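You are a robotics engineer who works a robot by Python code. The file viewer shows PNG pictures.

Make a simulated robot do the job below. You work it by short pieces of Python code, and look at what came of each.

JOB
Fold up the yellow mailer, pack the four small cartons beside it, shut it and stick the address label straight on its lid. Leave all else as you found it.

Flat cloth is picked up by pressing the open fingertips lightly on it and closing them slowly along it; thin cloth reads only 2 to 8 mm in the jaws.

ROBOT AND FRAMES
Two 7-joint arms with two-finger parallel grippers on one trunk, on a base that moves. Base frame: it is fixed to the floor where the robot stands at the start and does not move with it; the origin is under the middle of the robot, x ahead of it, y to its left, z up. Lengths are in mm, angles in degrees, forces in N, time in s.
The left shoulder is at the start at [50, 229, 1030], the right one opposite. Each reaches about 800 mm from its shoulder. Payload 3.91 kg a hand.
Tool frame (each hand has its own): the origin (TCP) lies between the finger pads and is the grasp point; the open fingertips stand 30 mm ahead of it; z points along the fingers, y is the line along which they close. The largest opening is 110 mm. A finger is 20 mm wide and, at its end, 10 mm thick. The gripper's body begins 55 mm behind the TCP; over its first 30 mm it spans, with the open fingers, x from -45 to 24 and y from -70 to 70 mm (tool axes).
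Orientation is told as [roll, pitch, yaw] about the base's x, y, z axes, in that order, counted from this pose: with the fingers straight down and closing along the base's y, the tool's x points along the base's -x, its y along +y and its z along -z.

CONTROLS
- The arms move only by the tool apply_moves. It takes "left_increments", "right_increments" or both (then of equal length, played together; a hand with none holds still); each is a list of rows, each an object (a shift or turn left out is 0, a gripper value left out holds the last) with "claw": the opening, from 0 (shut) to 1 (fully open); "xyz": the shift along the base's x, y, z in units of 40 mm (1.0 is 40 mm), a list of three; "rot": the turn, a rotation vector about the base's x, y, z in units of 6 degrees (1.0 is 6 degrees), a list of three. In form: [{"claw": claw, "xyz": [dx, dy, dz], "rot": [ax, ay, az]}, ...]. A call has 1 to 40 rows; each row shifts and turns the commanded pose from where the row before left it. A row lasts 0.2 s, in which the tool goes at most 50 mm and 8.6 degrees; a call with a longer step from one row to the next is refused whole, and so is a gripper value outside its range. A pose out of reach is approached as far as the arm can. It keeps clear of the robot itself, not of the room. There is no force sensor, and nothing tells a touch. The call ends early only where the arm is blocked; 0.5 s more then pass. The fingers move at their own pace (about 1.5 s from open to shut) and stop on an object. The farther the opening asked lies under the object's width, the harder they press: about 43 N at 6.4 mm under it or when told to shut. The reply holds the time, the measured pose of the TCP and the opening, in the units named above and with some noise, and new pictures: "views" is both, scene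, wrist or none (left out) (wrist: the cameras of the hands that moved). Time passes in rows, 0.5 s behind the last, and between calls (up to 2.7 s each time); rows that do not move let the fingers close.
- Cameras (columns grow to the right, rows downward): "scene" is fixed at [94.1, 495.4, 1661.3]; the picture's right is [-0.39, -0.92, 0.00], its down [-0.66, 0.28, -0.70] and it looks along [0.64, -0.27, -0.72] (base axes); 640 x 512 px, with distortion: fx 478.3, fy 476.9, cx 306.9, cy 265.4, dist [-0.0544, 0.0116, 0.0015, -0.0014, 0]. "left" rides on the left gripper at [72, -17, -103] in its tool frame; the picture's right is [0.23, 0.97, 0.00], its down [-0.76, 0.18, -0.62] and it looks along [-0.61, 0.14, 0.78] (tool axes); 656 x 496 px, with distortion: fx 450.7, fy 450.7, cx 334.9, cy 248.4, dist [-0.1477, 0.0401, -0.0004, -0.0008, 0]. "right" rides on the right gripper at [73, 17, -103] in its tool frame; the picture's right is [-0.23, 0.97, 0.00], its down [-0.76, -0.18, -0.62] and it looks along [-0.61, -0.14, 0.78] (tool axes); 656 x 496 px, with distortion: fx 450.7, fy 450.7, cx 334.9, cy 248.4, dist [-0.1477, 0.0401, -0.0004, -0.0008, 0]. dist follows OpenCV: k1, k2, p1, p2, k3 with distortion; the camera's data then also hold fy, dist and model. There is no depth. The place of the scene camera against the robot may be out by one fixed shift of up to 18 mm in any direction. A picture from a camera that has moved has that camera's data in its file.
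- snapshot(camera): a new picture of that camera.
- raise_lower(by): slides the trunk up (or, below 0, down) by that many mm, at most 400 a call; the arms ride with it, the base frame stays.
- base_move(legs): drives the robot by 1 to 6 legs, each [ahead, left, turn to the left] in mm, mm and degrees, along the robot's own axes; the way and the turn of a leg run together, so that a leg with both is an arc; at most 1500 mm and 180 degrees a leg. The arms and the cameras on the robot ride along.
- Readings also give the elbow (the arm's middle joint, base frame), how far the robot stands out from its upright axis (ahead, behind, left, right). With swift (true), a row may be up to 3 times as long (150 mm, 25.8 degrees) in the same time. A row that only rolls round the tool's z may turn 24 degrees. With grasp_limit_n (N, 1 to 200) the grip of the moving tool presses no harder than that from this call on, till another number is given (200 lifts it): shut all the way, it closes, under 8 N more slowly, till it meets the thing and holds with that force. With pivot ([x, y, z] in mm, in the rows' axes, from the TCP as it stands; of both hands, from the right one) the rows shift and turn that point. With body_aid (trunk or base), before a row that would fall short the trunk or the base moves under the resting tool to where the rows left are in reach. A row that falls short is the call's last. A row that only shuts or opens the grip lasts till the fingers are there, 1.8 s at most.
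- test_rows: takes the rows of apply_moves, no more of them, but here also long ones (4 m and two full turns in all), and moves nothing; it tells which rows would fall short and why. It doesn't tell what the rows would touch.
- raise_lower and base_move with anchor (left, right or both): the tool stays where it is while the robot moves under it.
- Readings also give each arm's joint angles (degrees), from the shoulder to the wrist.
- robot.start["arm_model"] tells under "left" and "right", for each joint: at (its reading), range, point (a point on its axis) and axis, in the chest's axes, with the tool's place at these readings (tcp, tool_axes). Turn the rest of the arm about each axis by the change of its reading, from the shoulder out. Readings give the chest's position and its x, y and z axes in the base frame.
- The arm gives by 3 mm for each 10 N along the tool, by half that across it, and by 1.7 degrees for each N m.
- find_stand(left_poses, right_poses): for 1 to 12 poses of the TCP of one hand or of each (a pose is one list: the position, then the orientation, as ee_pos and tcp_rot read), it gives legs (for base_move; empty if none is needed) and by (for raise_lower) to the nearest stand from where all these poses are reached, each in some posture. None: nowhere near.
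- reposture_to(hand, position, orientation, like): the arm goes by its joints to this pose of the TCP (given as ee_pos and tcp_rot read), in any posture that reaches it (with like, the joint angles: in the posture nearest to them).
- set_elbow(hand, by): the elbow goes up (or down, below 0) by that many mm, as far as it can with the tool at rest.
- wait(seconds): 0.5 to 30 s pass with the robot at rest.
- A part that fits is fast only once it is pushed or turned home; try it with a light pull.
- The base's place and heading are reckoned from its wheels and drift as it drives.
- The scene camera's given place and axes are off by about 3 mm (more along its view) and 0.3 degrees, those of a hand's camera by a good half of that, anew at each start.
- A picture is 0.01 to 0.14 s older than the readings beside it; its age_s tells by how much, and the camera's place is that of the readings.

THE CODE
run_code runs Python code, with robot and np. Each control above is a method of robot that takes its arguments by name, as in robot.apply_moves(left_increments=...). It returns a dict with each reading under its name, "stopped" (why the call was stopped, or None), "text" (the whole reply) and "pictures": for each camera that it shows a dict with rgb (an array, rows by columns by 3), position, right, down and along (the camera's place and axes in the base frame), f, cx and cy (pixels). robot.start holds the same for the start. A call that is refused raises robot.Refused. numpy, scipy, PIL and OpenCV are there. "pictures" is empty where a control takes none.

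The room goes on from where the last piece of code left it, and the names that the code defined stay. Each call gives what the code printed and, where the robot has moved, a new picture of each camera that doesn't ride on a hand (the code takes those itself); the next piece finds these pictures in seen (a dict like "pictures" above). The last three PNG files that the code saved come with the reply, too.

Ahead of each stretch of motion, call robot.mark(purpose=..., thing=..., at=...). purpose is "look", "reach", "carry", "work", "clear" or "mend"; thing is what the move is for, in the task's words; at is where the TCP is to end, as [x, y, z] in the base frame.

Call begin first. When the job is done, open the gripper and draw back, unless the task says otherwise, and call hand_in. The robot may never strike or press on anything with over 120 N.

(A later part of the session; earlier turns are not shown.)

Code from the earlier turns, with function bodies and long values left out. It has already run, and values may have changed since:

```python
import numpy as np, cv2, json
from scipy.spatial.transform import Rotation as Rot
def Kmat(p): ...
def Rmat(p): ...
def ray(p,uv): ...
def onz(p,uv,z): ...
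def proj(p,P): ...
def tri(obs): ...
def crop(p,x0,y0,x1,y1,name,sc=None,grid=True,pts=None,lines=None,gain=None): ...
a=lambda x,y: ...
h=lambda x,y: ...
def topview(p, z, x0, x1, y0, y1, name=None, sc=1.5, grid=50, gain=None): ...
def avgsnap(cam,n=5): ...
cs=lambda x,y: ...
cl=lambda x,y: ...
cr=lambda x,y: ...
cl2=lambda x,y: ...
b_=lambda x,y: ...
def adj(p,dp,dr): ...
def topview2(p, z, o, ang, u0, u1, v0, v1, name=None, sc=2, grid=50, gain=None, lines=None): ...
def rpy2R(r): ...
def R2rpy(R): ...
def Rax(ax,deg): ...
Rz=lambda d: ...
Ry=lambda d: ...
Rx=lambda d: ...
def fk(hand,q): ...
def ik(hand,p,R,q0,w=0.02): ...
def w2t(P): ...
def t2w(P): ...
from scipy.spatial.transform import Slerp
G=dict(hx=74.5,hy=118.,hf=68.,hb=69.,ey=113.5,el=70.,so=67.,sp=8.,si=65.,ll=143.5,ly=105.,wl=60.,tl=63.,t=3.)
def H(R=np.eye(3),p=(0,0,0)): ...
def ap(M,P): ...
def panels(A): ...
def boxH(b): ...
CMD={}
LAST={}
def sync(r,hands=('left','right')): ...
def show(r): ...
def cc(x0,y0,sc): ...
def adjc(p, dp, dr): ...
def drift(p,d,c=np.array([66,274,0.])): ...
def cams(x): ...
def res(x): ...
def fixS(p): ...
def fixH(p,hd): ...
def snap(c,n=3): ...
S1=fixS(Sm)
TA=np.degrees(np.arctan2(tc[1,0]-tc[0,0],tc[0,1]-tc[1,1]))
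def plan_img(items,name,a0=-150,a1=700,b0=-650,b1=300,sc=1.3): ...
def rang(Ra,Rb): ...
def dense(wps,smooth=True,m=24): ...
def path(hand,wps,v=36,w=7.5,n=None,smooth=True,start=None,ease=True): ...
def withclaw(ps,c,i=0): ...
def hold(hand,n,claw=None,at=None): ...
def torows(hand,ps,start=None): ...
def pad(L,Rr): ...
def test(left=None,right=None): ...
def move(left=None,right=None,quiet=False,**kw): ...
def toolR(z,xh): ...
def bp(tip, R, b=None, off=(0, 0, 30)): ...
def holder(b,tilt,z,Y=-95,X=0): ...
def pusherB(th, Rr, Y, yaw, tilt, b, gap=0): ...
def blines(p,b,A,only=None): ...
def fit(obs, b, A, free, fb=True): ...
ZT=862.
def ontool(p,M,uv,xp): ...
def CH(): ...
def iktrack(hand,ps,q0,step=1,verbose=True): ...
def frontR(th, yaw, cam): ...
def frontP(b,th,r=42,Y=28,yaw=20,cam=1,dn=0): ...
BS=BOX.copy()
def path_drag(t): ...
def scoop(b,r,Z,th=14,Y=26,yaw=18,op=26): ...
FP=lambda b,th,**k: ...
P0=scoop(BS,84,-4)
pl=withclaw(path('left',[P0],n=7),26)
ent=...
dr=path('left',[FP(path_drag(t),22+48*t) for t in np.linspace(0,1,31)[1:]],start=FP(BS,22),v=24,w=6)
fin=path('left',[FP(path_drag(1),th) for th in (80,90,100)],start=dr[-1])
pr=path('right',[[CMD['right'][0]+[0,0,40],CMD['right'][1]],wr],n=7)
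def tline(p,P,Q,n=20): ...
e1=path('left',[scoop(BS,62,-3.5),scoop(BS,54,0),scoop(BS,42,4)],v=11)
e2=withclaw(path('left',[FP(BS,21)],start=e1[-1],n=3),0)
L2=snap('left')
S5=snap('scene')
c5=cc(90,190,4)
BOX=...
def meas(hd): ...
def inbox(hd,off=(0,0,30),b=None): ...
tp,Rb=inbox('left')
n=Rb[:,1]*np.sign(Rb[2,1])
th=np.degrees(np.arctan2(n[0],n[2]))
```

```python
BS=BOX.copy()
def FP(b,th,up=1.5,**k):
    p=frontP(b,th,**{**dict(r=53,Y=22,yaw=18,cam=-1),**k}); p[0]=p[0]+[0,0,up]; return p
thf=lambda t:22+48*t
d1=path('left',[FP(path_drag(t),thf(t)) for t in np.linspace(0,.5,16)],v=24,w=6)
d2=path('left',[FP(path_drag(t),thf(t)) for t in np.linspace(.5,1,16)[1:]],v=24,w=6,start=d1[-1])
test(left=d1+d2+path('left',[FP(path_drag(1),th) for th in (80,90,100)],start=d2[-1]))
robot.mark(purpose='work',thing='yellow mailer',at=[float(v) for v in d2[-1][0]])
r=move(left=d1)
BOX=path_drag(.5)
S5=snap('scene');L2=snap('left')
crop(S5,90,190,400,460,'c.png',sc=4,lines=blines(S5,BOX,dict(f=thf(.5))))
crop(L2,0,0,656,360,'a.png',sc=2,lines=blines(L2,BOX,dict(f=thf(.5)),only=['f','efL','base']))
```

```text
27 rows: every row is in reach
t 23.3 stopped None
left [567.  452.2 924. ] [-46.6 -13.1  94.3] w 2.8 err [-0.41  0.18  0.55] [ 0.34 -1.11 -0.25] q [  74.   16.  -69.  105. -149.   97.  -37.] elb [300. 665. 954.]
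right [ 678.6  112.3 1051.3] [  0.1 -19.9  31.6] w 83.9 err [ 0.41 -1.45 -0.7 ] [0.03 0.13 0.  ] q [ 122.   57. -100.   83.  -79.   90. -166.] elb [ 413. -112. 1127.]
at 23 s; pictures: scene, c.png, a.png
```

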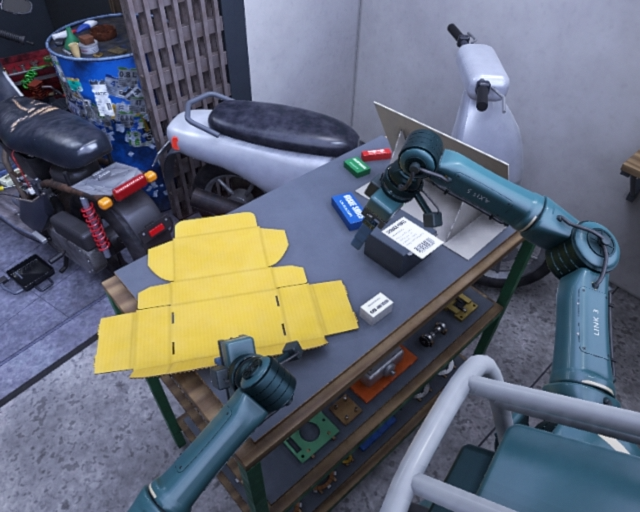

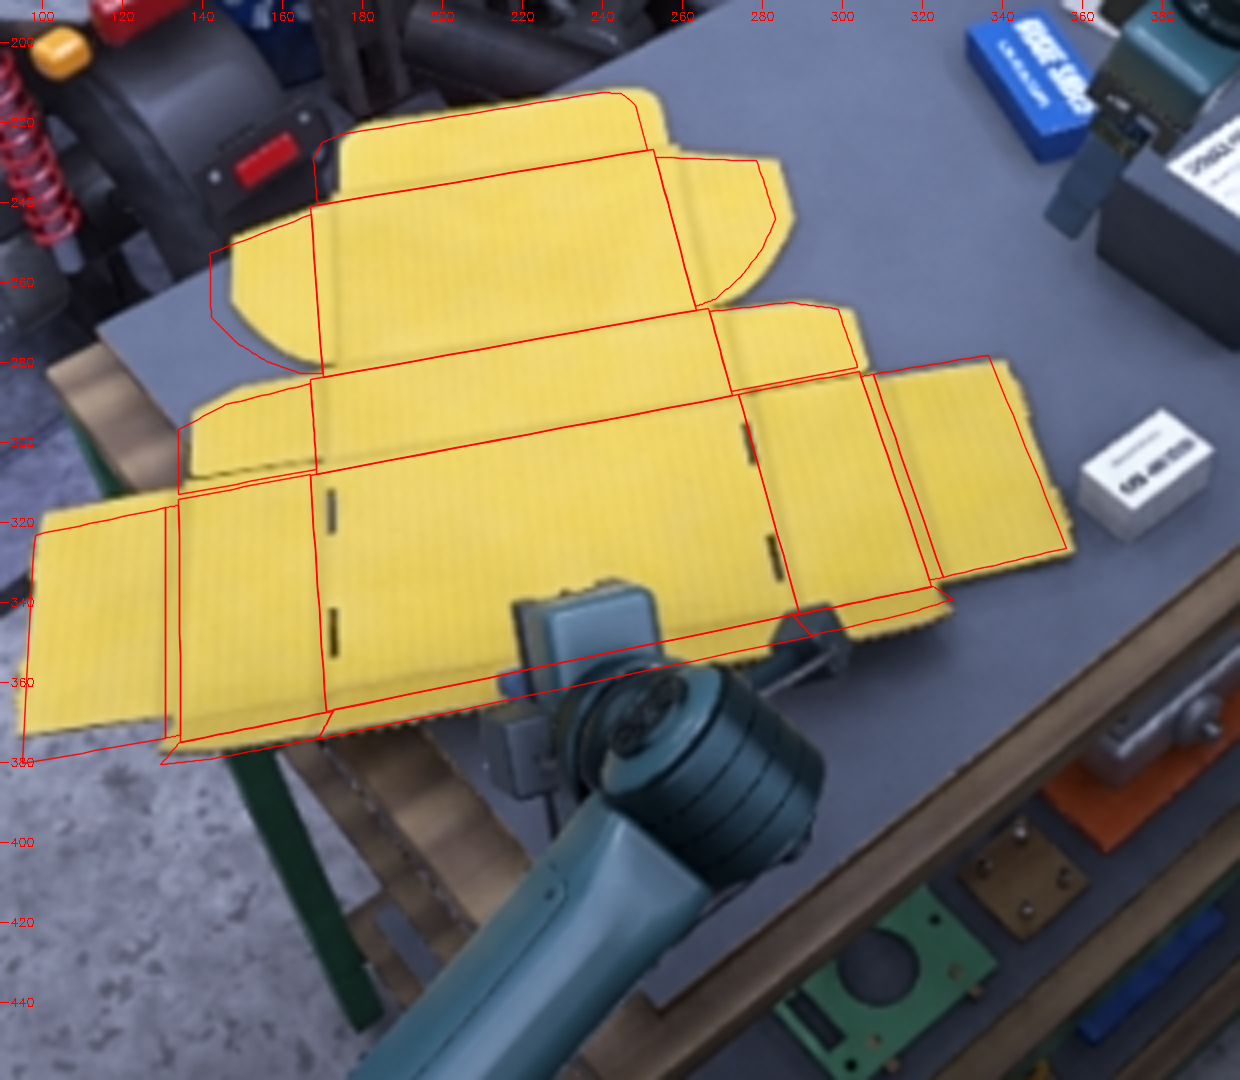

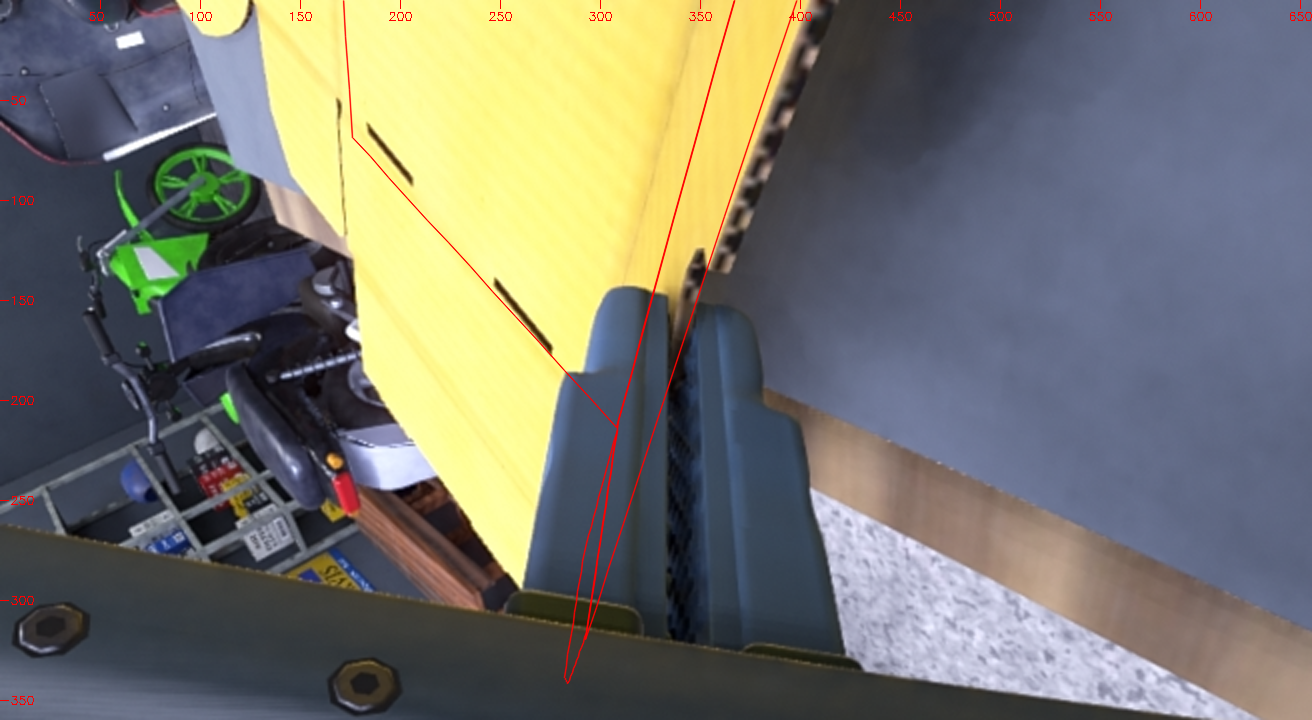

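```python
Bm,AA=fit([(S5,c5(780,580),'base',(-55,-107.8,1.3)),(S5,c5(745,423),'base',(55,-107.8,1.3)),(S5,c5(334,656),'base',(-55,107.8,1.3)),(S5,c5(331,489),'base',(55,107.8,1.3)),
 (S5,c5(1075,550),'iR',(-69,-66,1.3)),(S5,c5(1005,360),'iR',(69,-66,1.3)),(S5,c5(17,734),'iL',(-69,66,1.3)),(S5,c5(42,513),'iL',(69,66,1.3)),(S5,c5(232,236),'wL',(117,60,1.3)),(S5,c5(779,159),'wR',(117,-60,1.3))],BOX,dict(f=42),[])
D=np.linalg.inv(boxH(BOX))@boxH(Bm); print(D[:3,3],Bm[2]-BOX[2])
WC=w2t(onz(S1,[(359.8,306.5),(372.8,317),(393.3,302),(379.9,291.5)],ZT+27.5)); print(WC)
def clearance(Mb):
    best=1e9
    for nm,(M,P) in panels(dict(f=60)).items():
        W=w2t(ap(Mb@M,P)); Q=np.concatenate([np.linspace(W[i],W[(i+1)%len(W)],30) for i in range(len(W))])
        Q=Q[Q[:,2]<32]
        if len(Q): best=min(best,min(-cv2.pointPolygonTest(WC[:,:2].astype(np.float32),(float(q[0]),float(q[1])),True) for q in Q))
    return best
print([round(clearance(boxH(path_drag(t))@D),1) for t in np.linspace(.5,1,11)])
print([np.round(w2t(np.r_[path_drag(t)[:2],0])[:2]) for t in np.linspace(.5,1,6)])
```

```text
box [698.66 416.92 -10.68] {} res [-0.9  0.9 -1.2 -0.6  1.4  0.6  0.9 -0.9 -1.3  1.4 -1.1 -0.1  1.4  0.6  1.  -0.6 -0.2  0.  -0.3 -0.1]
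[ 3.85 -2.74  0.  ] -2.2462259796727455
[[  74.36 -328.54   27.5 ]
 [  38.05 -328.65   27.5 ]
 [  36.86 -389.16   27.5 ]
 [  74.78 -389.6    27.5 ]]
[14.1, 2.0, -0.1, 11.6, 21.6, 25.8, 26.6, 24.4, 18.9, 13.4, 11.4]
[array([ 234., -105.]), array([ 201., -104.]), array([ 167., -102.]), array([ 138., -101.]), array([ 118., -100.]), array([ 110., -100.])]
at 23 s; pictures: none, as the robot has not moved
```

```python
e_=lambda u:(lambda v:v*v*(3-2*v))(np.clip(u,0,1))
Bc=path_drag(.5); cc0=w2t([Bc[0],Bc[1],ZT])[:2]
def drag2(t):
    ang=(Bc[2]-TA)+(15.5-(Bc[2]-TA))*(1-(1-np.clip(t/0.75,0,1))**1.6)
    aa=cc0[0]+(108-cc0[0])*e_((t-.12)/.88); bb=cc0[1]+(-91-cc0[1])*e_(t/.4)
    w=t2w([aa,bb,0]); return np.array([w[0],w[1],ang+TA])
print([round(clearance(boxH(drag2(t))@D),1) for t in np.linspace(0,1,16)])
th2=lambda t:46+24*t
d2=path('left',[FP(drag2(t),th2(t)) for t in np.linspace(0,1,21)[1:]],v=24,w=6)
test(left=d2+path('left',[FP(drag2(1),th) for th in (80,90,100,110)],start=d2[-1]))
```

```text
[14.1, 10.6, 18.2, 36.5, 50.6, 60.8, 66.6, 62.6, 57.5, 52.0, 46.2, 40.8, 37.1, 28.6, 23.1, 21.1]
18 rows: every row is in reach
at 23 s; pictures: scene
```

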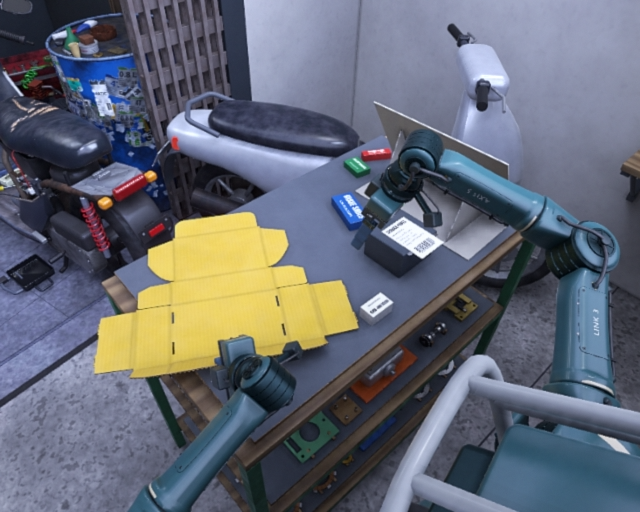

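```python
def drag2(t):
    ang=(Bc[2]-TA)+(15.5-(Bc[2]-TA))*(1-(1-np.clip(t/0.75,0,1))**1.6)
    aa=cc0[0]+(108-cc0[0])*e_((t-.12)/.88); bb=cc0[1]+(-92-cc0[1])*(1-(1-np.clip(t/.3,0,1))**2)
    w=t2w([aa,bb,0]); return np.array([w[0],w[1],ang+TA])
print([round(clearance(boxH(drag2(t))@D),1) for t in np.linspace(0,1,21)])
wp=[FP(drag2(t),th2(t)) for t in np.linspace(0,1,21)[1:]]+[FP(drag2(1),th) for th in (78,86,94,101,108)]
d2=path('left',wp,v=22,w=5.5)
test(left=d2)
robot.mark(purpose='work',thing='front wall of the mailer',at=[float(v) for v in d2[-1][0]])
r=move(left=d2)
BOX=drag2(1)
S5=snap('scene');L2=snap('left');R5=snap('right')
crop(S5,90,230,400,500,'c.png',sc=4,lines=blines(S5,BOX,dict(f=108)))
crop(L2,0,0,656,360,'a.png',sc=2,lines=blines(L2,BOX,dict(f=108),only=['f','efL','base']))
```

```text
[14.1, 14.5, 13.5, 23.5, 36.5, 47.5, 56.2, 62.8, 66.3, 63.0, 59.4, 55.5, 51.2, 46.8, 42.6, 38.7, 36.2, 30.2, 25.2, 22.0, 20.8]
18 rows: every row is in reach
t 27.2 stopped None
left [524.5 375.7 943.7] [ 18.1 -17.3 118.2] w 2.4 err [0.85 0.53 1.36] [ 0.53 -0.54 -0.42] q [ 105.  -15. -102.   38.  -60.  115.  -23.] elb [ 347.  506. 1104.]
right [ 678.9  112.  1051.2] [  0.1 -19.9  31.6] w 83.9 err [ 0.71 -1.75 -0.8 ] [0.03 0.13 0.  ] q [ 122.   57. -100.   83.  -79.   90. -166.] elb [ 414. -108. 1126.]
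at 27 s; pictures: scene, c.png, a.png
```

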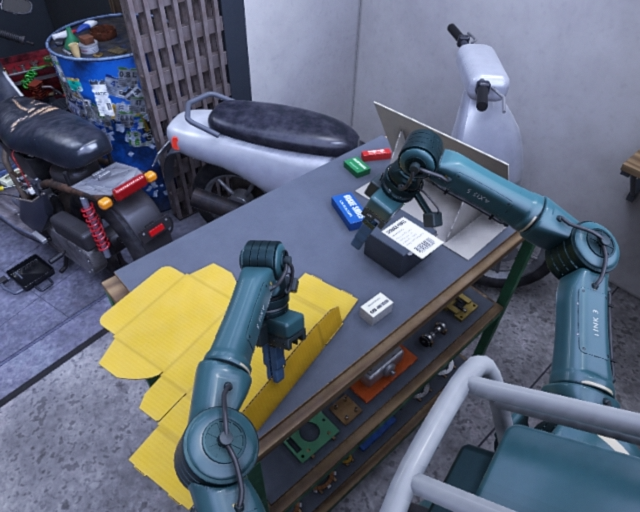

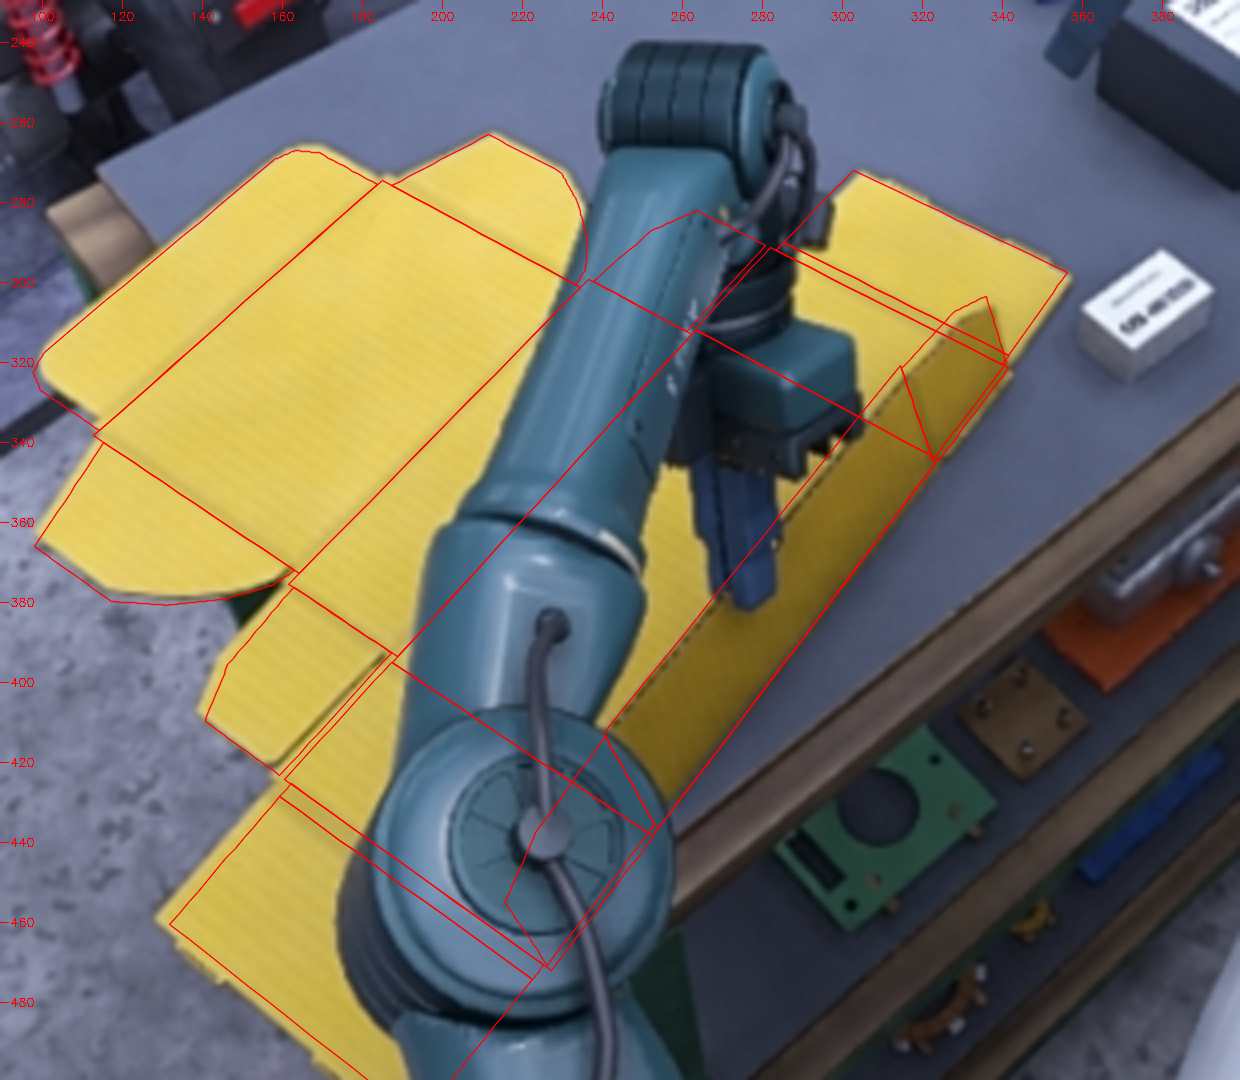

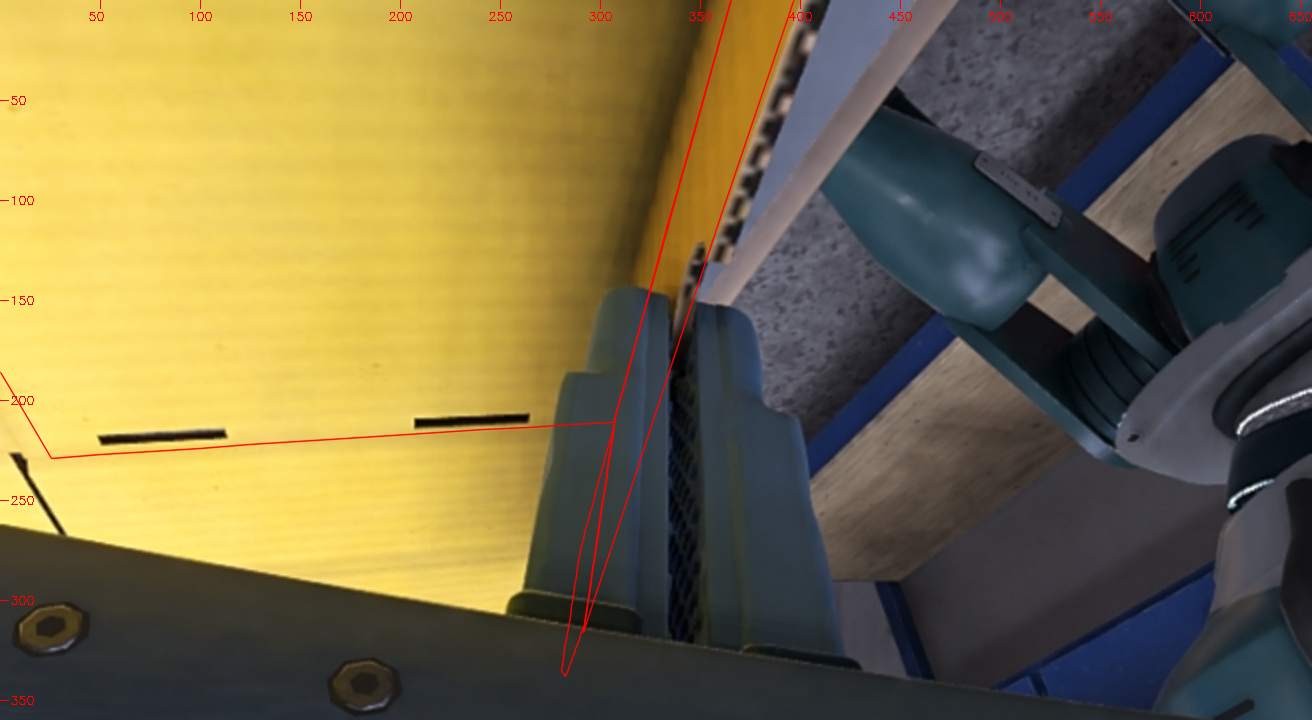

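```python
up=FP(BOX,100,r=85)
pl=hold('left',2,claw=66)+path('left',[up],n=3)
robot.mark(purpose='clear',thing='front wall of the mailer',at=[float(v) for v in up[0]])
r=move(left=pl)
S5=snap('scene');L2=snap('left')
crop(S5,90,230,400,500,'c.png',sc=4)
crop(L2,0,0,656,360,'a.png',sc=2,gain=1.5)
```

```text
t 29.4 stopped None
left [519.1 372.1 975.7] [ 10.2 -17.8 120.9] w 65.5 err [-0.02  0.01 -0.91] [ 0.22 -0.21 -0.1 ] q [ 110.  -13. -101.   46.  -61.  113.  -18.] elb [ 331.  517. 1127.]
right [ 678.6  112.3 1051.3] [  0.1 -19.9  31.6] w 83.9 err [ 0.41 -1.45 -0.7 ] [0.03 0.13 0.  ] q [ 122.   57. -100.   83.  -79.   90. -166.] elb [ 414. -108. 1126.]
at 29 s; pictures: scene, c.png, a.png
```

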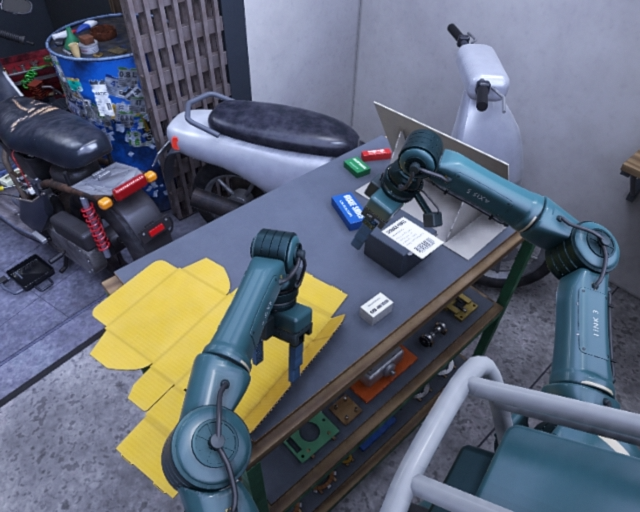

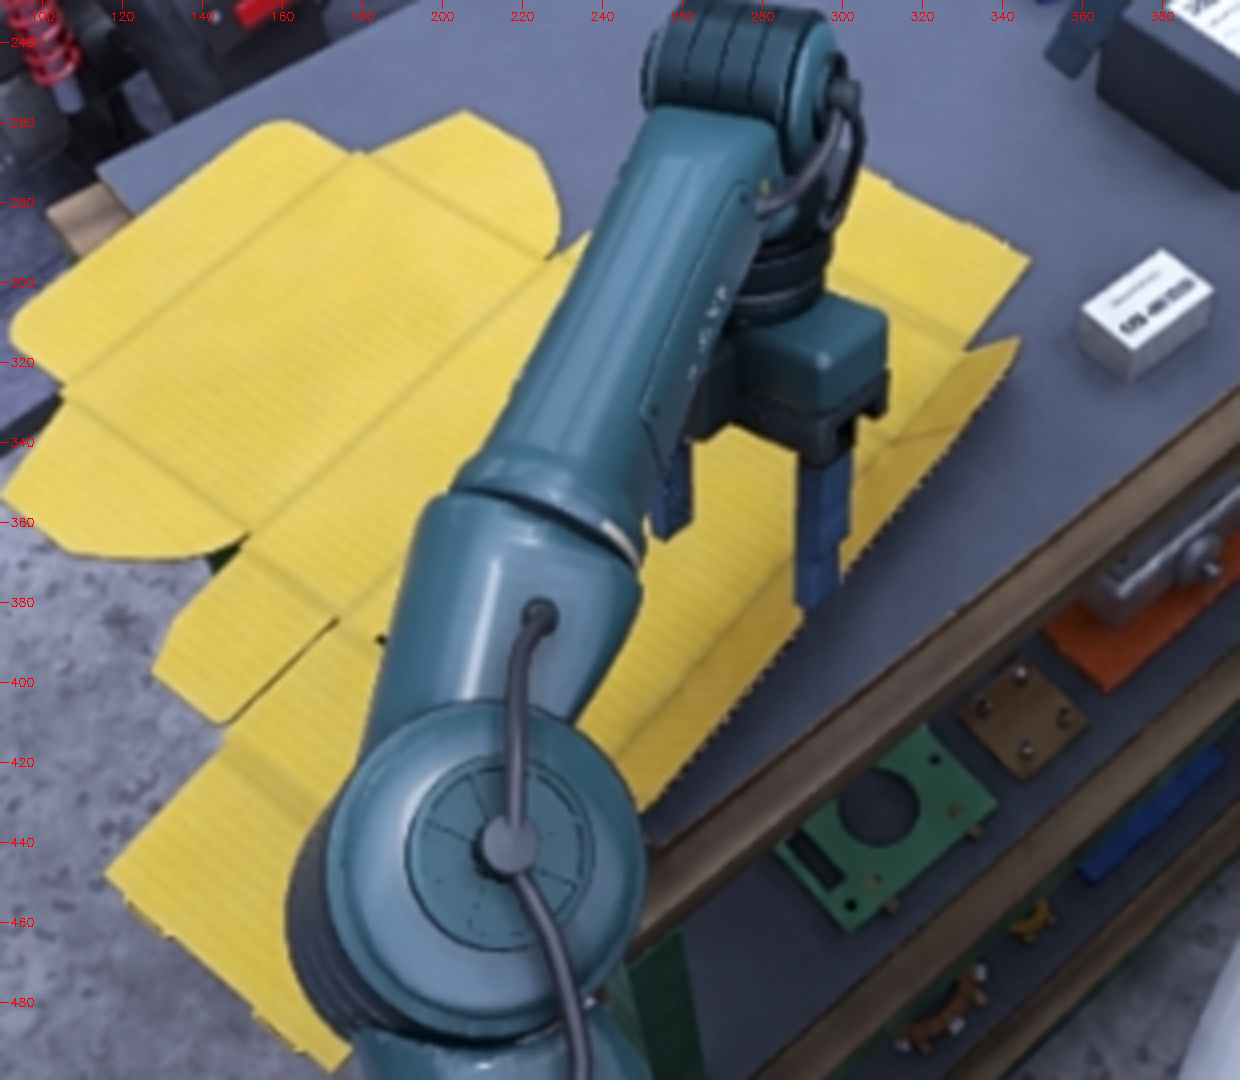

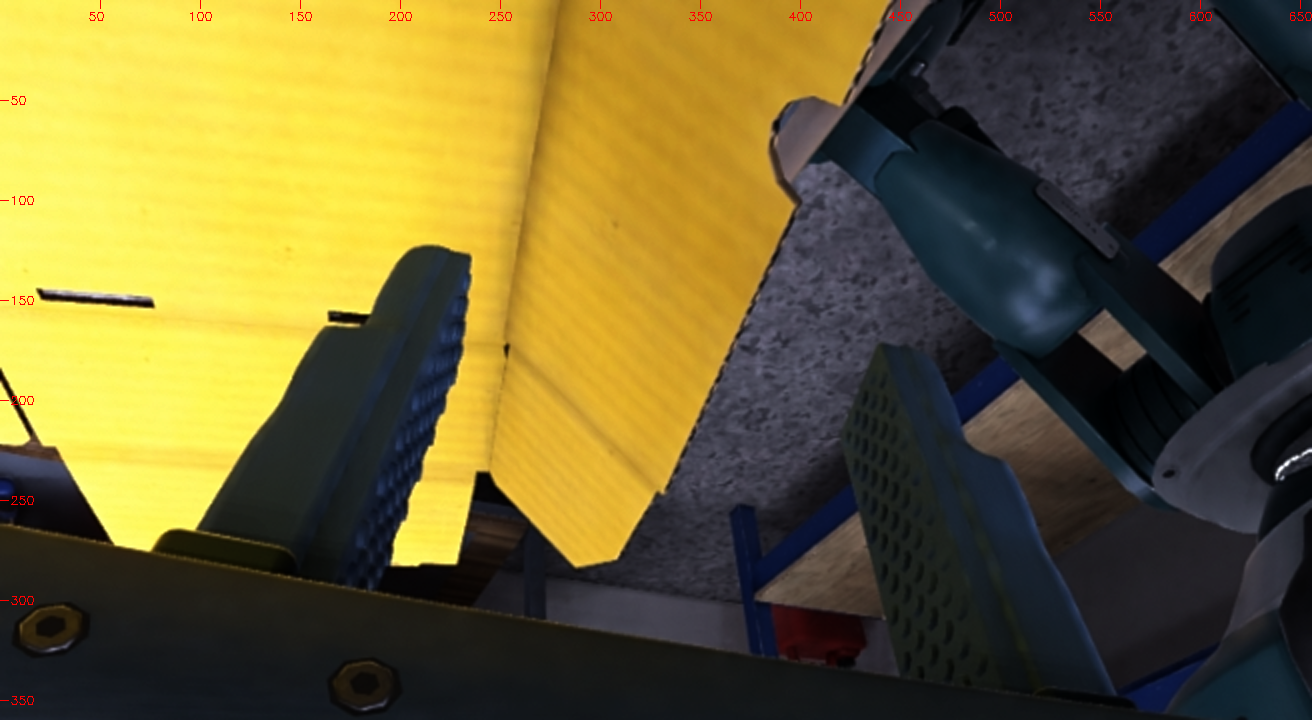

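```python
c6=cc(90,230,4)
BOX,AA=fit([(S5,c6(105,876),'iL',(69,66,1.3)),(S5,c6(331,1072),'iL',(-69,66,1.3)),(S5,c6(1030,261),'iR',(-69,-66,1.3)),(S5,c6(465,110),'wR',(117,-60,1.3)),(S5,c6(70,553),'wL',(63,60,1.3)),
 (S5,c6(338,620),'base',(74.5,112,1.3)),(S5,c6(1020,338),'efR',(-50,-71.5,0)),
 (L2,h(38,294),'base',(55,107.8,1.3)),(L2,h(154,303),'base',(24,107.8,1.3)),(L2,h(329,316),'base',(-24,107.8,1.3)),(L2,h(665,492),'f',(-68,112,1.3)),(L2,h(578,568),'efL',(-50,71.5,1.3)),(L2,h(798,207),'f',(-68,11,1.3)),(L2,h(507,350),'base',(-74.5,113,1.3))],BOX,dict(f=60),['f'])
print(w2t(np.r_[BOX[:2],ZT]),BOX[2]-TA)
crop(S5,90,230,400,500,'c.png',sc=4,lines=blines(S5,BOX,AA))
crop(L2,0,0,656,360,'a.png',sc=2,gain=1.5,lines=blines(L2,BOX,AA))
```

```text
box [596.8  411.35  32.09] {'f': 47.7} res [-0.5 -2.1  0.6 -1.5 -0.8 -0.7 -0.6 -0.5 -0.9 -0.1  0.8 -1.2  0.1 -0.3  0.4  0.7  0.   0.4  0.3  0.8  0.9  0.   0.2 -0.1  0.1  1.6 -0.9 -2.7]
[137.96 -82.     0.  ] 13.45843256452104
at 29 s; pictures: c.png, a.png
```

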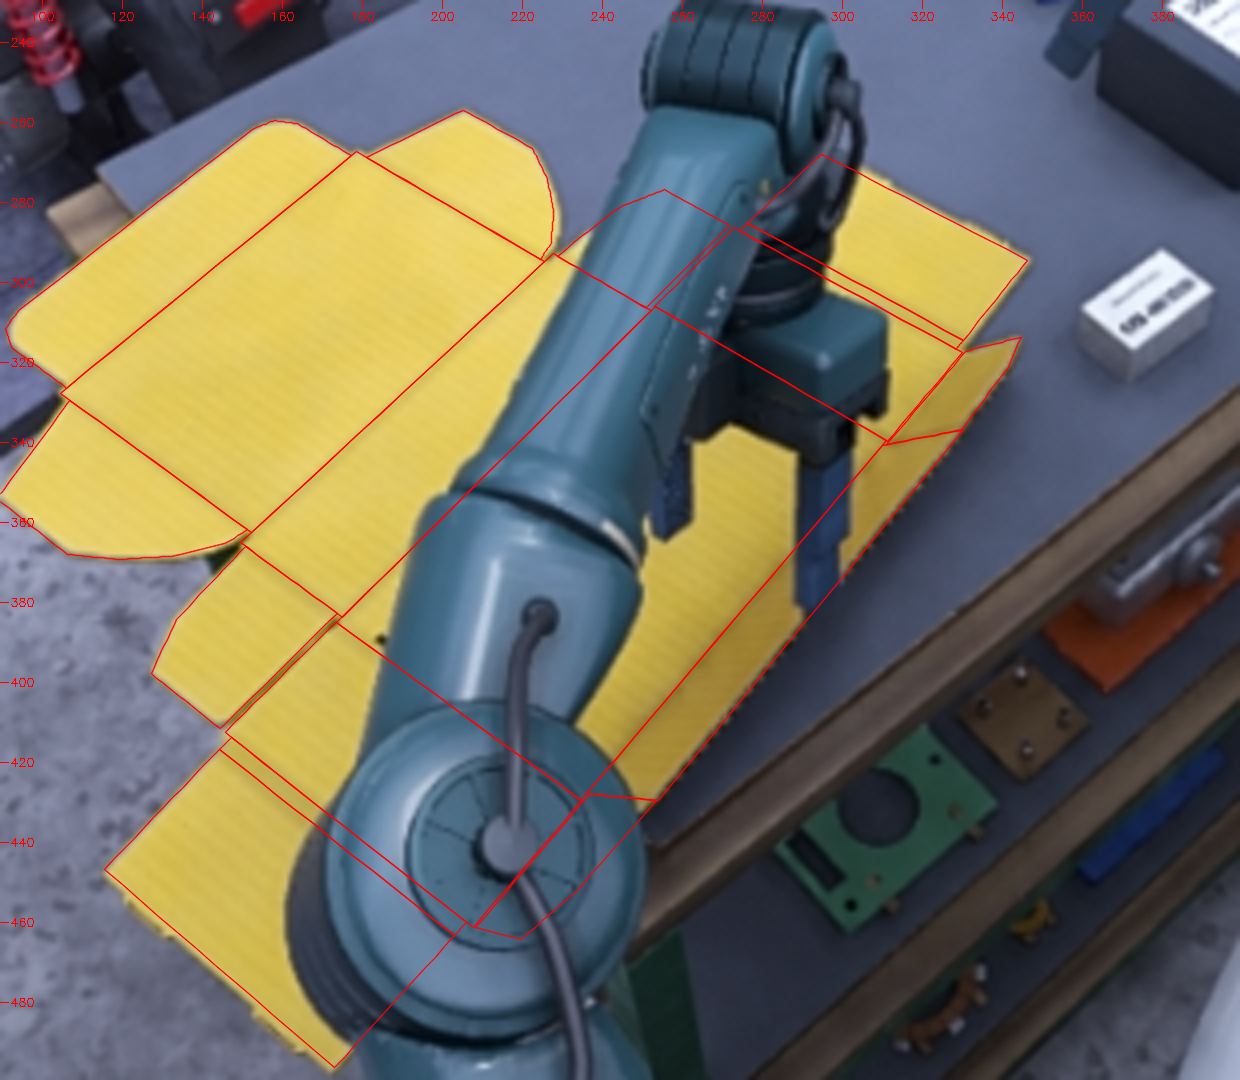

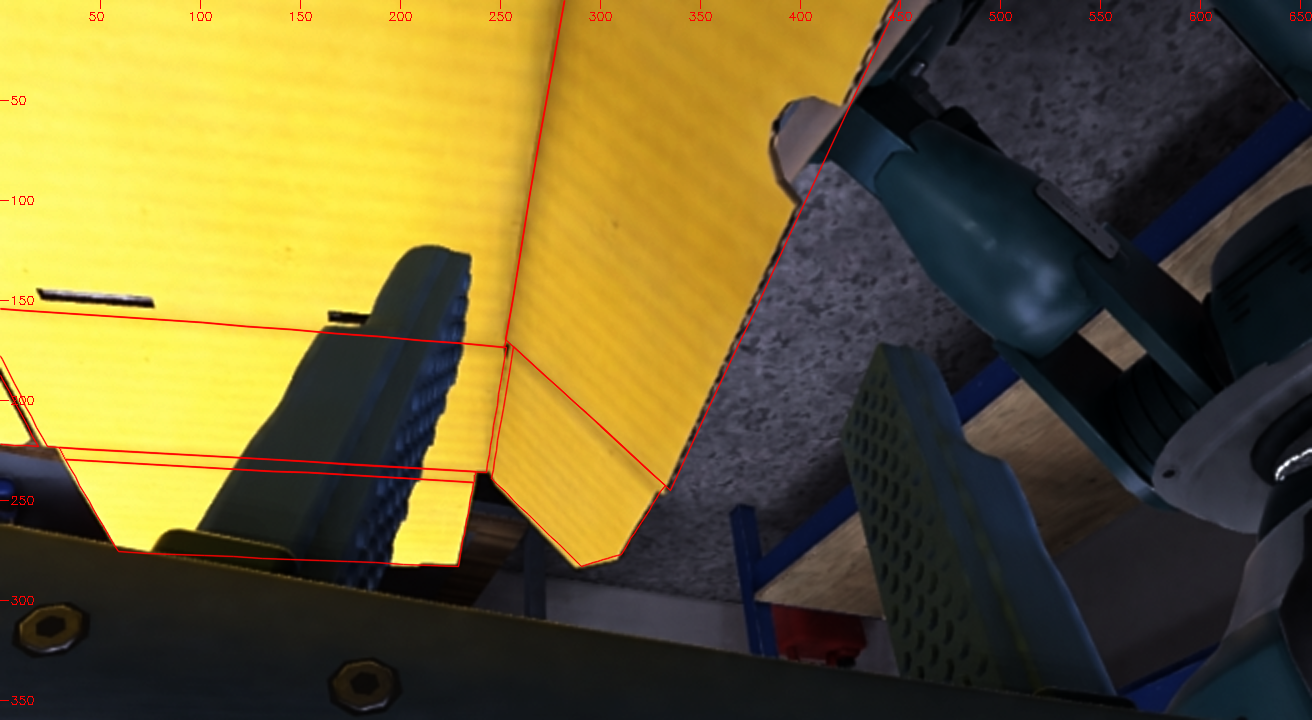

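```python
def hand_boxes(hd,w):
    cy=-17 if hd=='left' else 17; B={}
    for sg,nm in ((1,'+'),(-1,'-')):
        lo,hi=sorted((sg*w/2,sg*(w/2+10)));B['tip'+nm]=((-11,lo,3),(11,hi,30))
        lo,hi=sorted((sg*w/2,sg*(w/2+15)));B['fin'+nm]=((-11,lo,-45),(11,hi,3))
        lo,hi=sorted((sg*w/2,sg*(w/2+17)));B['car'+nm]=((-14,lo,-65),(14,hi,-45))
    B['body']=((-45,-60,-115),(24,60,-55)); B['wrist']=((-40,-42,-235),(40,42,-115))
    B['cam']=((58,cy-17,-138),(102,cy+17,-92)); B['brk']=((30,cy-10,-150),(70,cy+10,-120))
    return {k:(np.array(a_,float),np.array(b__,float)) for k,(a_,b__) in B.items()}
def sdbox(P,lo,hi):
    q=np.abs(P-(lo+hi)/2)-(hi-lo)/2
    return np.linalg.norm(np.maximum(q,0),axis=1)+np.minimum(q.max(1),0)
_PS={}
def panel_pts(nm,P):
    if nm not in _PS:
        e=np.concatenate([np.linspace(P[i],P[(i+1)%len(P)],max(2,int(np.linalg.norm(P[(i+1)%len(P)]-P[i])/3))) for i in range(len(P))])
        gx,gy=np.meshgrid(np.arange(P[:,0].min(),P[:,0].max(),4),np.arange(P[:,1].min(),P[:,1].max(),4))
        g_=[(u,v,0) for u,v in zip(gx.ravel(),gy.ravel()) if cv2.pointPolygonTest(P[:,:2].astype(np.float32),(float(u),float(v)),False)>0]
        _PS[nm]=np.r_[e,np.array(g_).reshape(-1,3)]
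    return _PS[nm]
def clear(hd,pz,w,b,A,thr=12,skip=()):
    Mi=np.linalg.inv(H(pz[1],pz[0]))@boxH(b); out=[]; HB=hand_boxes(hd,w)
    for nm,(M,P) in panels(A).items():
        if nm in skip: continue
        Q=ap(Mi@M,panel_pts(nm,P))
        for k,(lo,hi) in HB.items():
            d=sdbox(Q,lo,hi).min()-1.3
            if d<thr: out.append((round(float(d),1),k,nm))
    Mh=H(pz[1],pz[0])
    for k,(lo,hi) in HB.items():
        W=w2t(ap(Mh,boxpts(lo,hi))); d=min(sdbox(W,np.array([0,-895,-15.]),np.array([530,0,0.])).min(),sdbox(W,np.array([-24,-940,-35.]),np.array([518,37,-15.])).min())
        if d<thr: out.append((round(float(d),1),k,'TABLE'))
    return sorted(out)
def boxpts(lo,hi,n=5):
    g_=np.stack(np.meshgrid(*[np.linspace(lo[i],hi[i],n) for i in range(3)]),-1).reshape(-1,3); return g_
def hh(pl,wl,pr,wr_):
    M=np.linalg.inv(H(pr[1],pr[0]))@H(pl[1],pl[0]); best=(1e9,)
    for k,(lo,hi) in hand_boxes('left',wl).items():
        Q=ap(M,boxpts(lo,hi,7))
        for k2,(l2,h2) in hand_boxes('right',wr_).items():
            d=sdbox(Q,l2,h2).min()
            if d<best[0]: best=(round(float(d),1),k,k2)
    return best
def tips(w): return np.array([(x_,y_,30) for x_ in(-10,10) for y_ in (-w/2-8,w/2+8)],float)
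def touch(contact,n,R,w=0,b=None,pts=None,gap=0):
    # pose with the fingertips' nearest corner on the plane (contact, n), tip centre over 'contact'
    pts=tips(w) if pts is None else pts; c=pts.mean(0); n=np.array(n,float)
    d=-((pts-c)@R.T@n).min()
    return bp(np.array(contact,float)+n*(d+gap),R,b,off=c)
def dirv(az,el): return np.array([np.cos(np.radians(el))*np.cos(np.radians(az)),np.cos(np.radians(el))*np.sin(np.radians(az)),-np.sin(np.radians(el))])
def pushF(th,r=54,Y=38,az=-35,el=45,gap=0):
    z=dirv(az,el); R=toolR(z,[np.sin(np.radians(az)),-np.cos(np.radians(az)),0])
    n=Ry(th)@np.array([0,0,-1.]); c=np.array([-G['hx'],Y,1.3])+Ry(th)@np.array([-r,0,-1.3])
    return touch(c,n,R,gap=gap)
HP=holder(BOX,10,-2.5,Y=-48,X=32)
for th in (48,70,90,110,130,150,175):
    p_=pushF(th,el=np.interp(th,[48,150],[38,50])); print(th,clear('left',p_,0,BOX,dict(f=th)),hh(p_,0,HP,104),clear('right',HP,104,BOX,dict(f=th),skip=['base']))
```

```text
48 [(-1.4, 'tip-', 'f'), (6.9, 'fin-', 'f'), (6.9, 'tip+', 'f'), (10.2, 'fin+', 'f')] (79.1, 'tip-', 'cam') [(-2.8, 'tip+', 'TABLE'), (-2.8, 'tip-', 'TABLE'), (4.2, 'tip-', 'oR')]
70 [(-0.8, 'tip-', 'f'), (5.6, 'tip+', 'f')] (62.8, 'tip-', 'cam') [(-2.8, 'tip+', 'TABLE'), (-2.8, 'tip-', 'TABLE'), (4.2, 'tip-', 'oR')]
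90 [(-0.7, 'tip-', 'f'), (4.4, 'tip+', 'f')] (49.8, 'body', 'cam') [(-2.8, 'tip+', 'TABLE'), (-2.8, 'tip-', 'TABLE'), (4.2, 'tip-', 'oR')]
110 [(-0.5, 'tip-', 'f'), (2.1, 'tip+', 'f')] (43.3, 'body', 'cam') [(-2.8, 'tip+', 'TABLE'), (-2.8, 'tip-', 'TABLE'), (4.2, 'tip-', 'oR')]
130 [(-0.4, 'tip-', 'f'), (-0.1, 'tip+', 'f')] (39.8, 'body', 'cam') [(-2.8, 'tip+', 'TABLE'), (-2.8, 'tip-', 'TABLE'), (4.2, 'tip-', 'oR')]
150 [(-0.0, 'tip+', 'f'), (1.9, 'tip-', 'f')] (27.6, 'cam', 'cam') [(-2.8, 'tip+', 'TABLE'), (-2.8, 'tip-', 'TABLE'), (4.2, 'tip-', 'oR')]
175 [(-0.7, 'tip+', 'f'), (3.5, 'tip+', 'base'), (4.7, 'tip-', 'f'), (6.0, 'tip+', 'TABLE'), (9.9, 'tip-', 'base')] (22.3, 'cam', 'cam') [(-2.8, 'tip+', 'TABLE'), (-2.8, 'tip-', 'TABLE'), (4.2, 'tip-', 'oR')]
at 29 s; pictures: none, as the robot has not moved
```

```python
elF=lambda th:np.interp(th,[48,150],[38,50])
pre=pushF(48,el=38,gap=7)
v1=bp([-150,45,62],np.linalg.inv(boxH(BOX))[:3,:3]@Slerp([0,1],Rot.from_matrix([CMD['left'][1],pre[1]]))(0.8).as_matrix())
v0=bp([-120,35,88],np.linalg.inv(boxH(BOX))[:3,:3]@Slerp([0,1],Rot.from_matrix([CMD['left'][1],pre[1]]))(0.45).as_matrix())
v2=bp([-140,48,32],np.linalg.inv(boxH(BOX))[:3,:3]@pre[1])
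pl=withclaw(path('left',[v0,v1,v2,pre],v=30),0)
HP=holder(BOX,10,-3,Y=-48,X=32)
hov=holder(BOX,10,25,Y=-52,X=32)
pr=path('right',[hov],n=len(pl)-1); pr+=path('right',[HP],start=pr[-1],n=3); withclaw(pr,104)
print(len(pl),len(pr))
L_,R_,n=pad(pl,pr)
for i in range(n): print(i,clear('left',L_[i],max(0,66-15*i),BOX,AA,thr=8),clear('right',R_[i],104,BOX,AA,thr=8),hh(L_[i],0,R_[i],104))
arc=path('left',[pushF(th,el=elF(th)) for th in range(50,151,10)],start=pl[-1],v=10)
test(left=L_+arc,right=R_)
```

```text
12 14
0 [] [] (88.5, 'cam', 'car+')
1 [] [] (72.5, 'cam', 'car+')
2 [] [] (62.8, 'cam', 'car+')
3 [] [] (63.3, 'cam', 'body')
4 [] [] (73.7, 'cam', 'cam')
5 [] [] (66.8, 'cam', 'cam')
6 [] [] (80.8, 'cam', 'cam')
7 [] [] (103.7, 'body', 'cam')
8 [] [] (98.6, 'body', 'cam')
9 [] [] (101.2, 'body', 'cam')
10 [] [] (103.4, 'body', 'cam')
11 [(4.5, 'tip-', 'f')] [] (88.6, 'body', 'cam')
12 [(4.5, 'tip-', 'f')] [(3.4, 'tip+', 'base'), (3.4, 'tip-', 'base'), (5.1, 'tip-', 'oR'), (6.0, 'tip+', 'TABLE'), (6.0, 'tip-', 'TABLE')] (86.5, 'body', 'cam')
13 [(4.5, 'tip-', 'f')] [(-5.1, 'tip+', 'base'), (-4.8, 'tip-', 'base'), (-3.3, 'tip+', 'TABLE'), (-3.3, 'tip-', 'TABLE'), (4.2, 'tip-', 'oR')] (84.4, 'body', 'cam')
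27 rows: every row is in reach
at 29 s; pictures: scene
```

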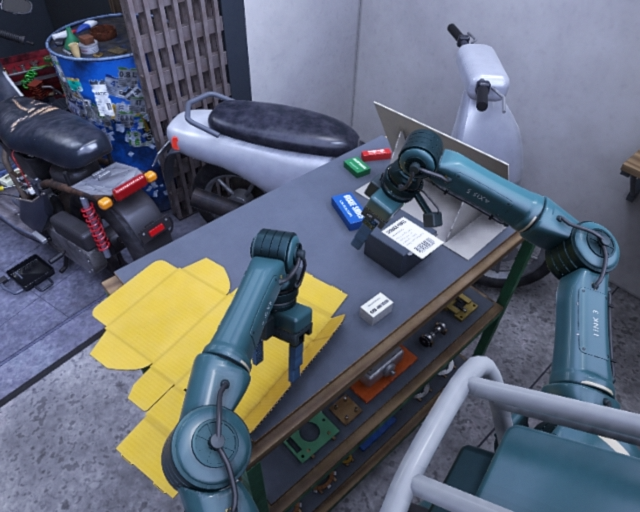

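```python
robot.mark(purpose='reach',thing='front wall of the mailer',at=[float(v) for v in pre[0]])
r=move(left=pl,right=pr)
S5=snap('scene');L2=snap('left')
crop(S5,90,230,400,500,'c.png',sc=4,lines=blines(S5,BOX,AA))
crop(L2,0,0,656,360,'a.png',sc=2,gain=1.2,lines=blines(L2,BOX,AA,only=['f','efL']))
```

```text
t 32.7 stopped None
left [445.6 378.9 907.9] [-51.9   0.   87. ] w 0.0 err [-1.22  0.74 -0.76] [ 0.01  0.1  -0.09] q [ 118.   14. -114.  132. -135.   70.   23.] elb [ 282.  650. 1169.]
right [645.  383.7 896.2] [  0.  -10.4  32.2] w 103.9 err [ 0.   -1.21  6.09] [ 0.21 -0.34  0.11] q [ 103.   18. -103.   69.  -81.   78. -143.] elb [ 488.   96. 1096.]
at 33 s; pictures: scene, c.png, a.png
```

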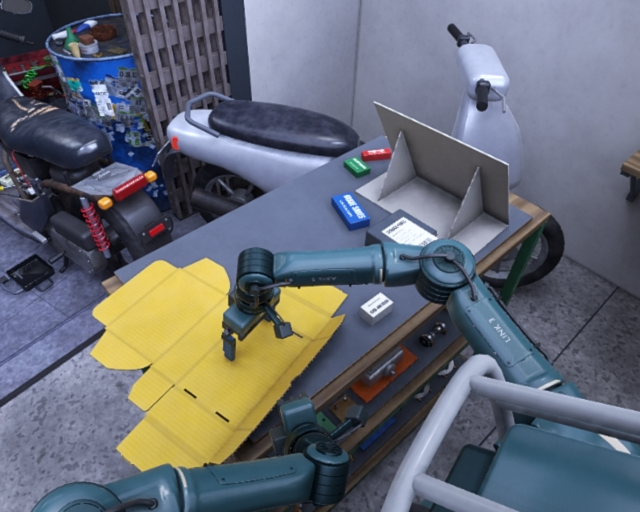

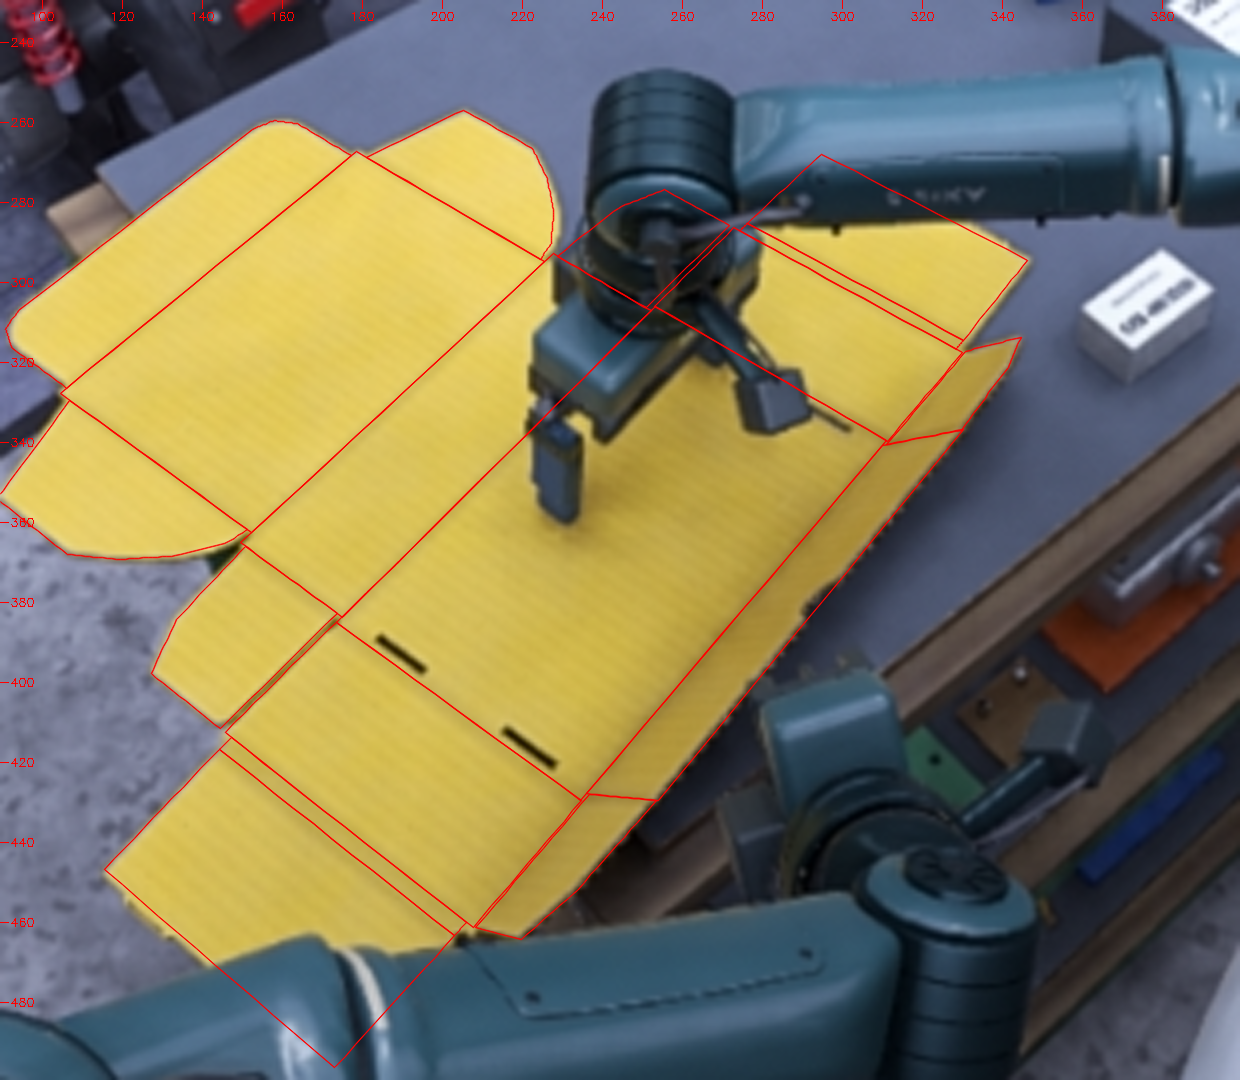

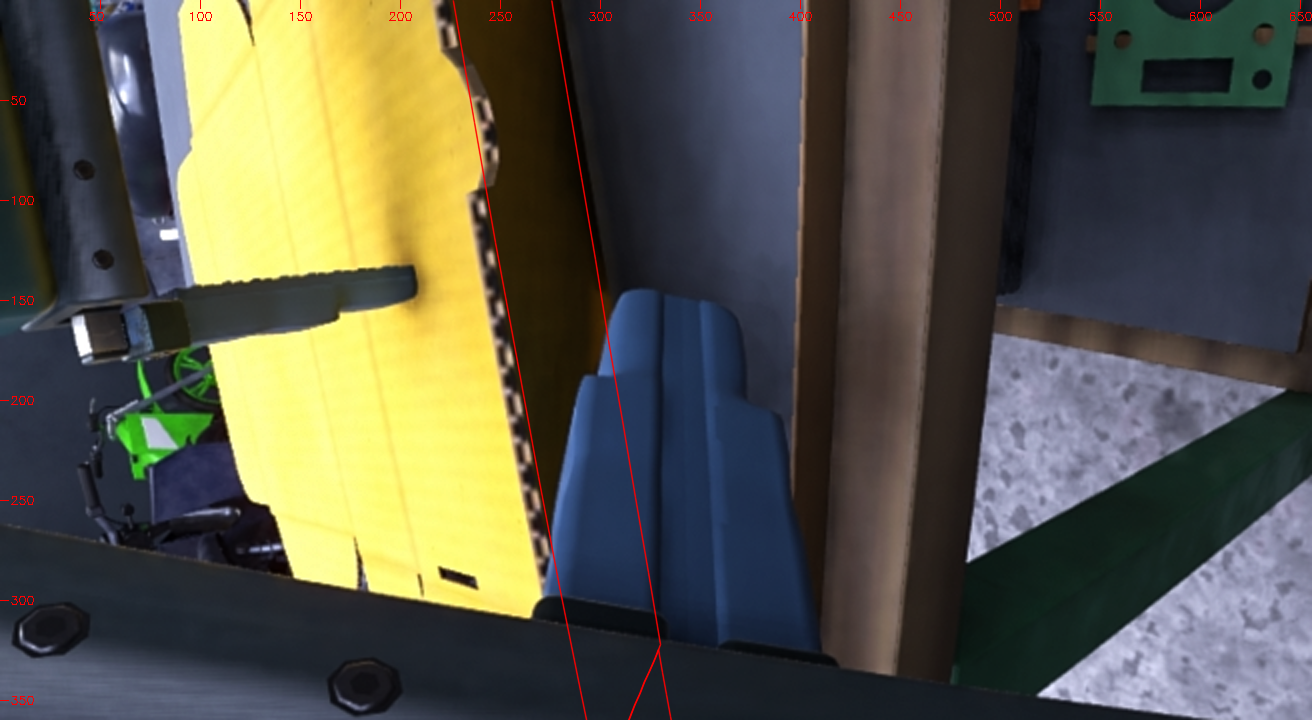

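```python
arc=path('left',[pushF(th,el=elF(th)) for th in list(range(50,151,10))+[153]],v=10)
robot.mark(purpose='work',thing='front wall of the mailer',at=[float(v) for v in arc[-1][0]])
r=move(left=arc)
S5=snap('scene');L2=snap('left');R5=snap('right')
crop(S5,90,230,400,500,'c.png',sc=4,lines=blines(S5,BOX,dict(f=150)))
crop(L2,0,0,656,360,'a.png',sc=2,gain=1.2,lines=blines(L2,BOX,dict(f=150),only=['f','efL']))
crop(R5,0,0,656,360,'b.png',sc=2,gain=1.2,lines=blines(R5,BOX,dict(f=150),only=['f','efL','base']))
```

```text
t 35.8 stopped None
left [527.6 426.4 920.1] [-40.4   0.4  87. ] w 0.0 err [-5.01 -2.6   3.77] [-0.42 -0.38 -0.09] q [ 120.   20. -115.  111. -111.   54.   -8.] elb [ 259.  674. 1172.]
right [645.  384.2 896.2] [  0.1 -10.6  31.8] w 103.9 err [ 0.   -0.71  6.09] [ 0.4  -0.46 -0.27] q [ 104.   18. -103.   69.  -81.   78. -143.] elb [ 488.   94. 1094.]
at 37 s; pictures: scene, c.png, a.png, b.png
```

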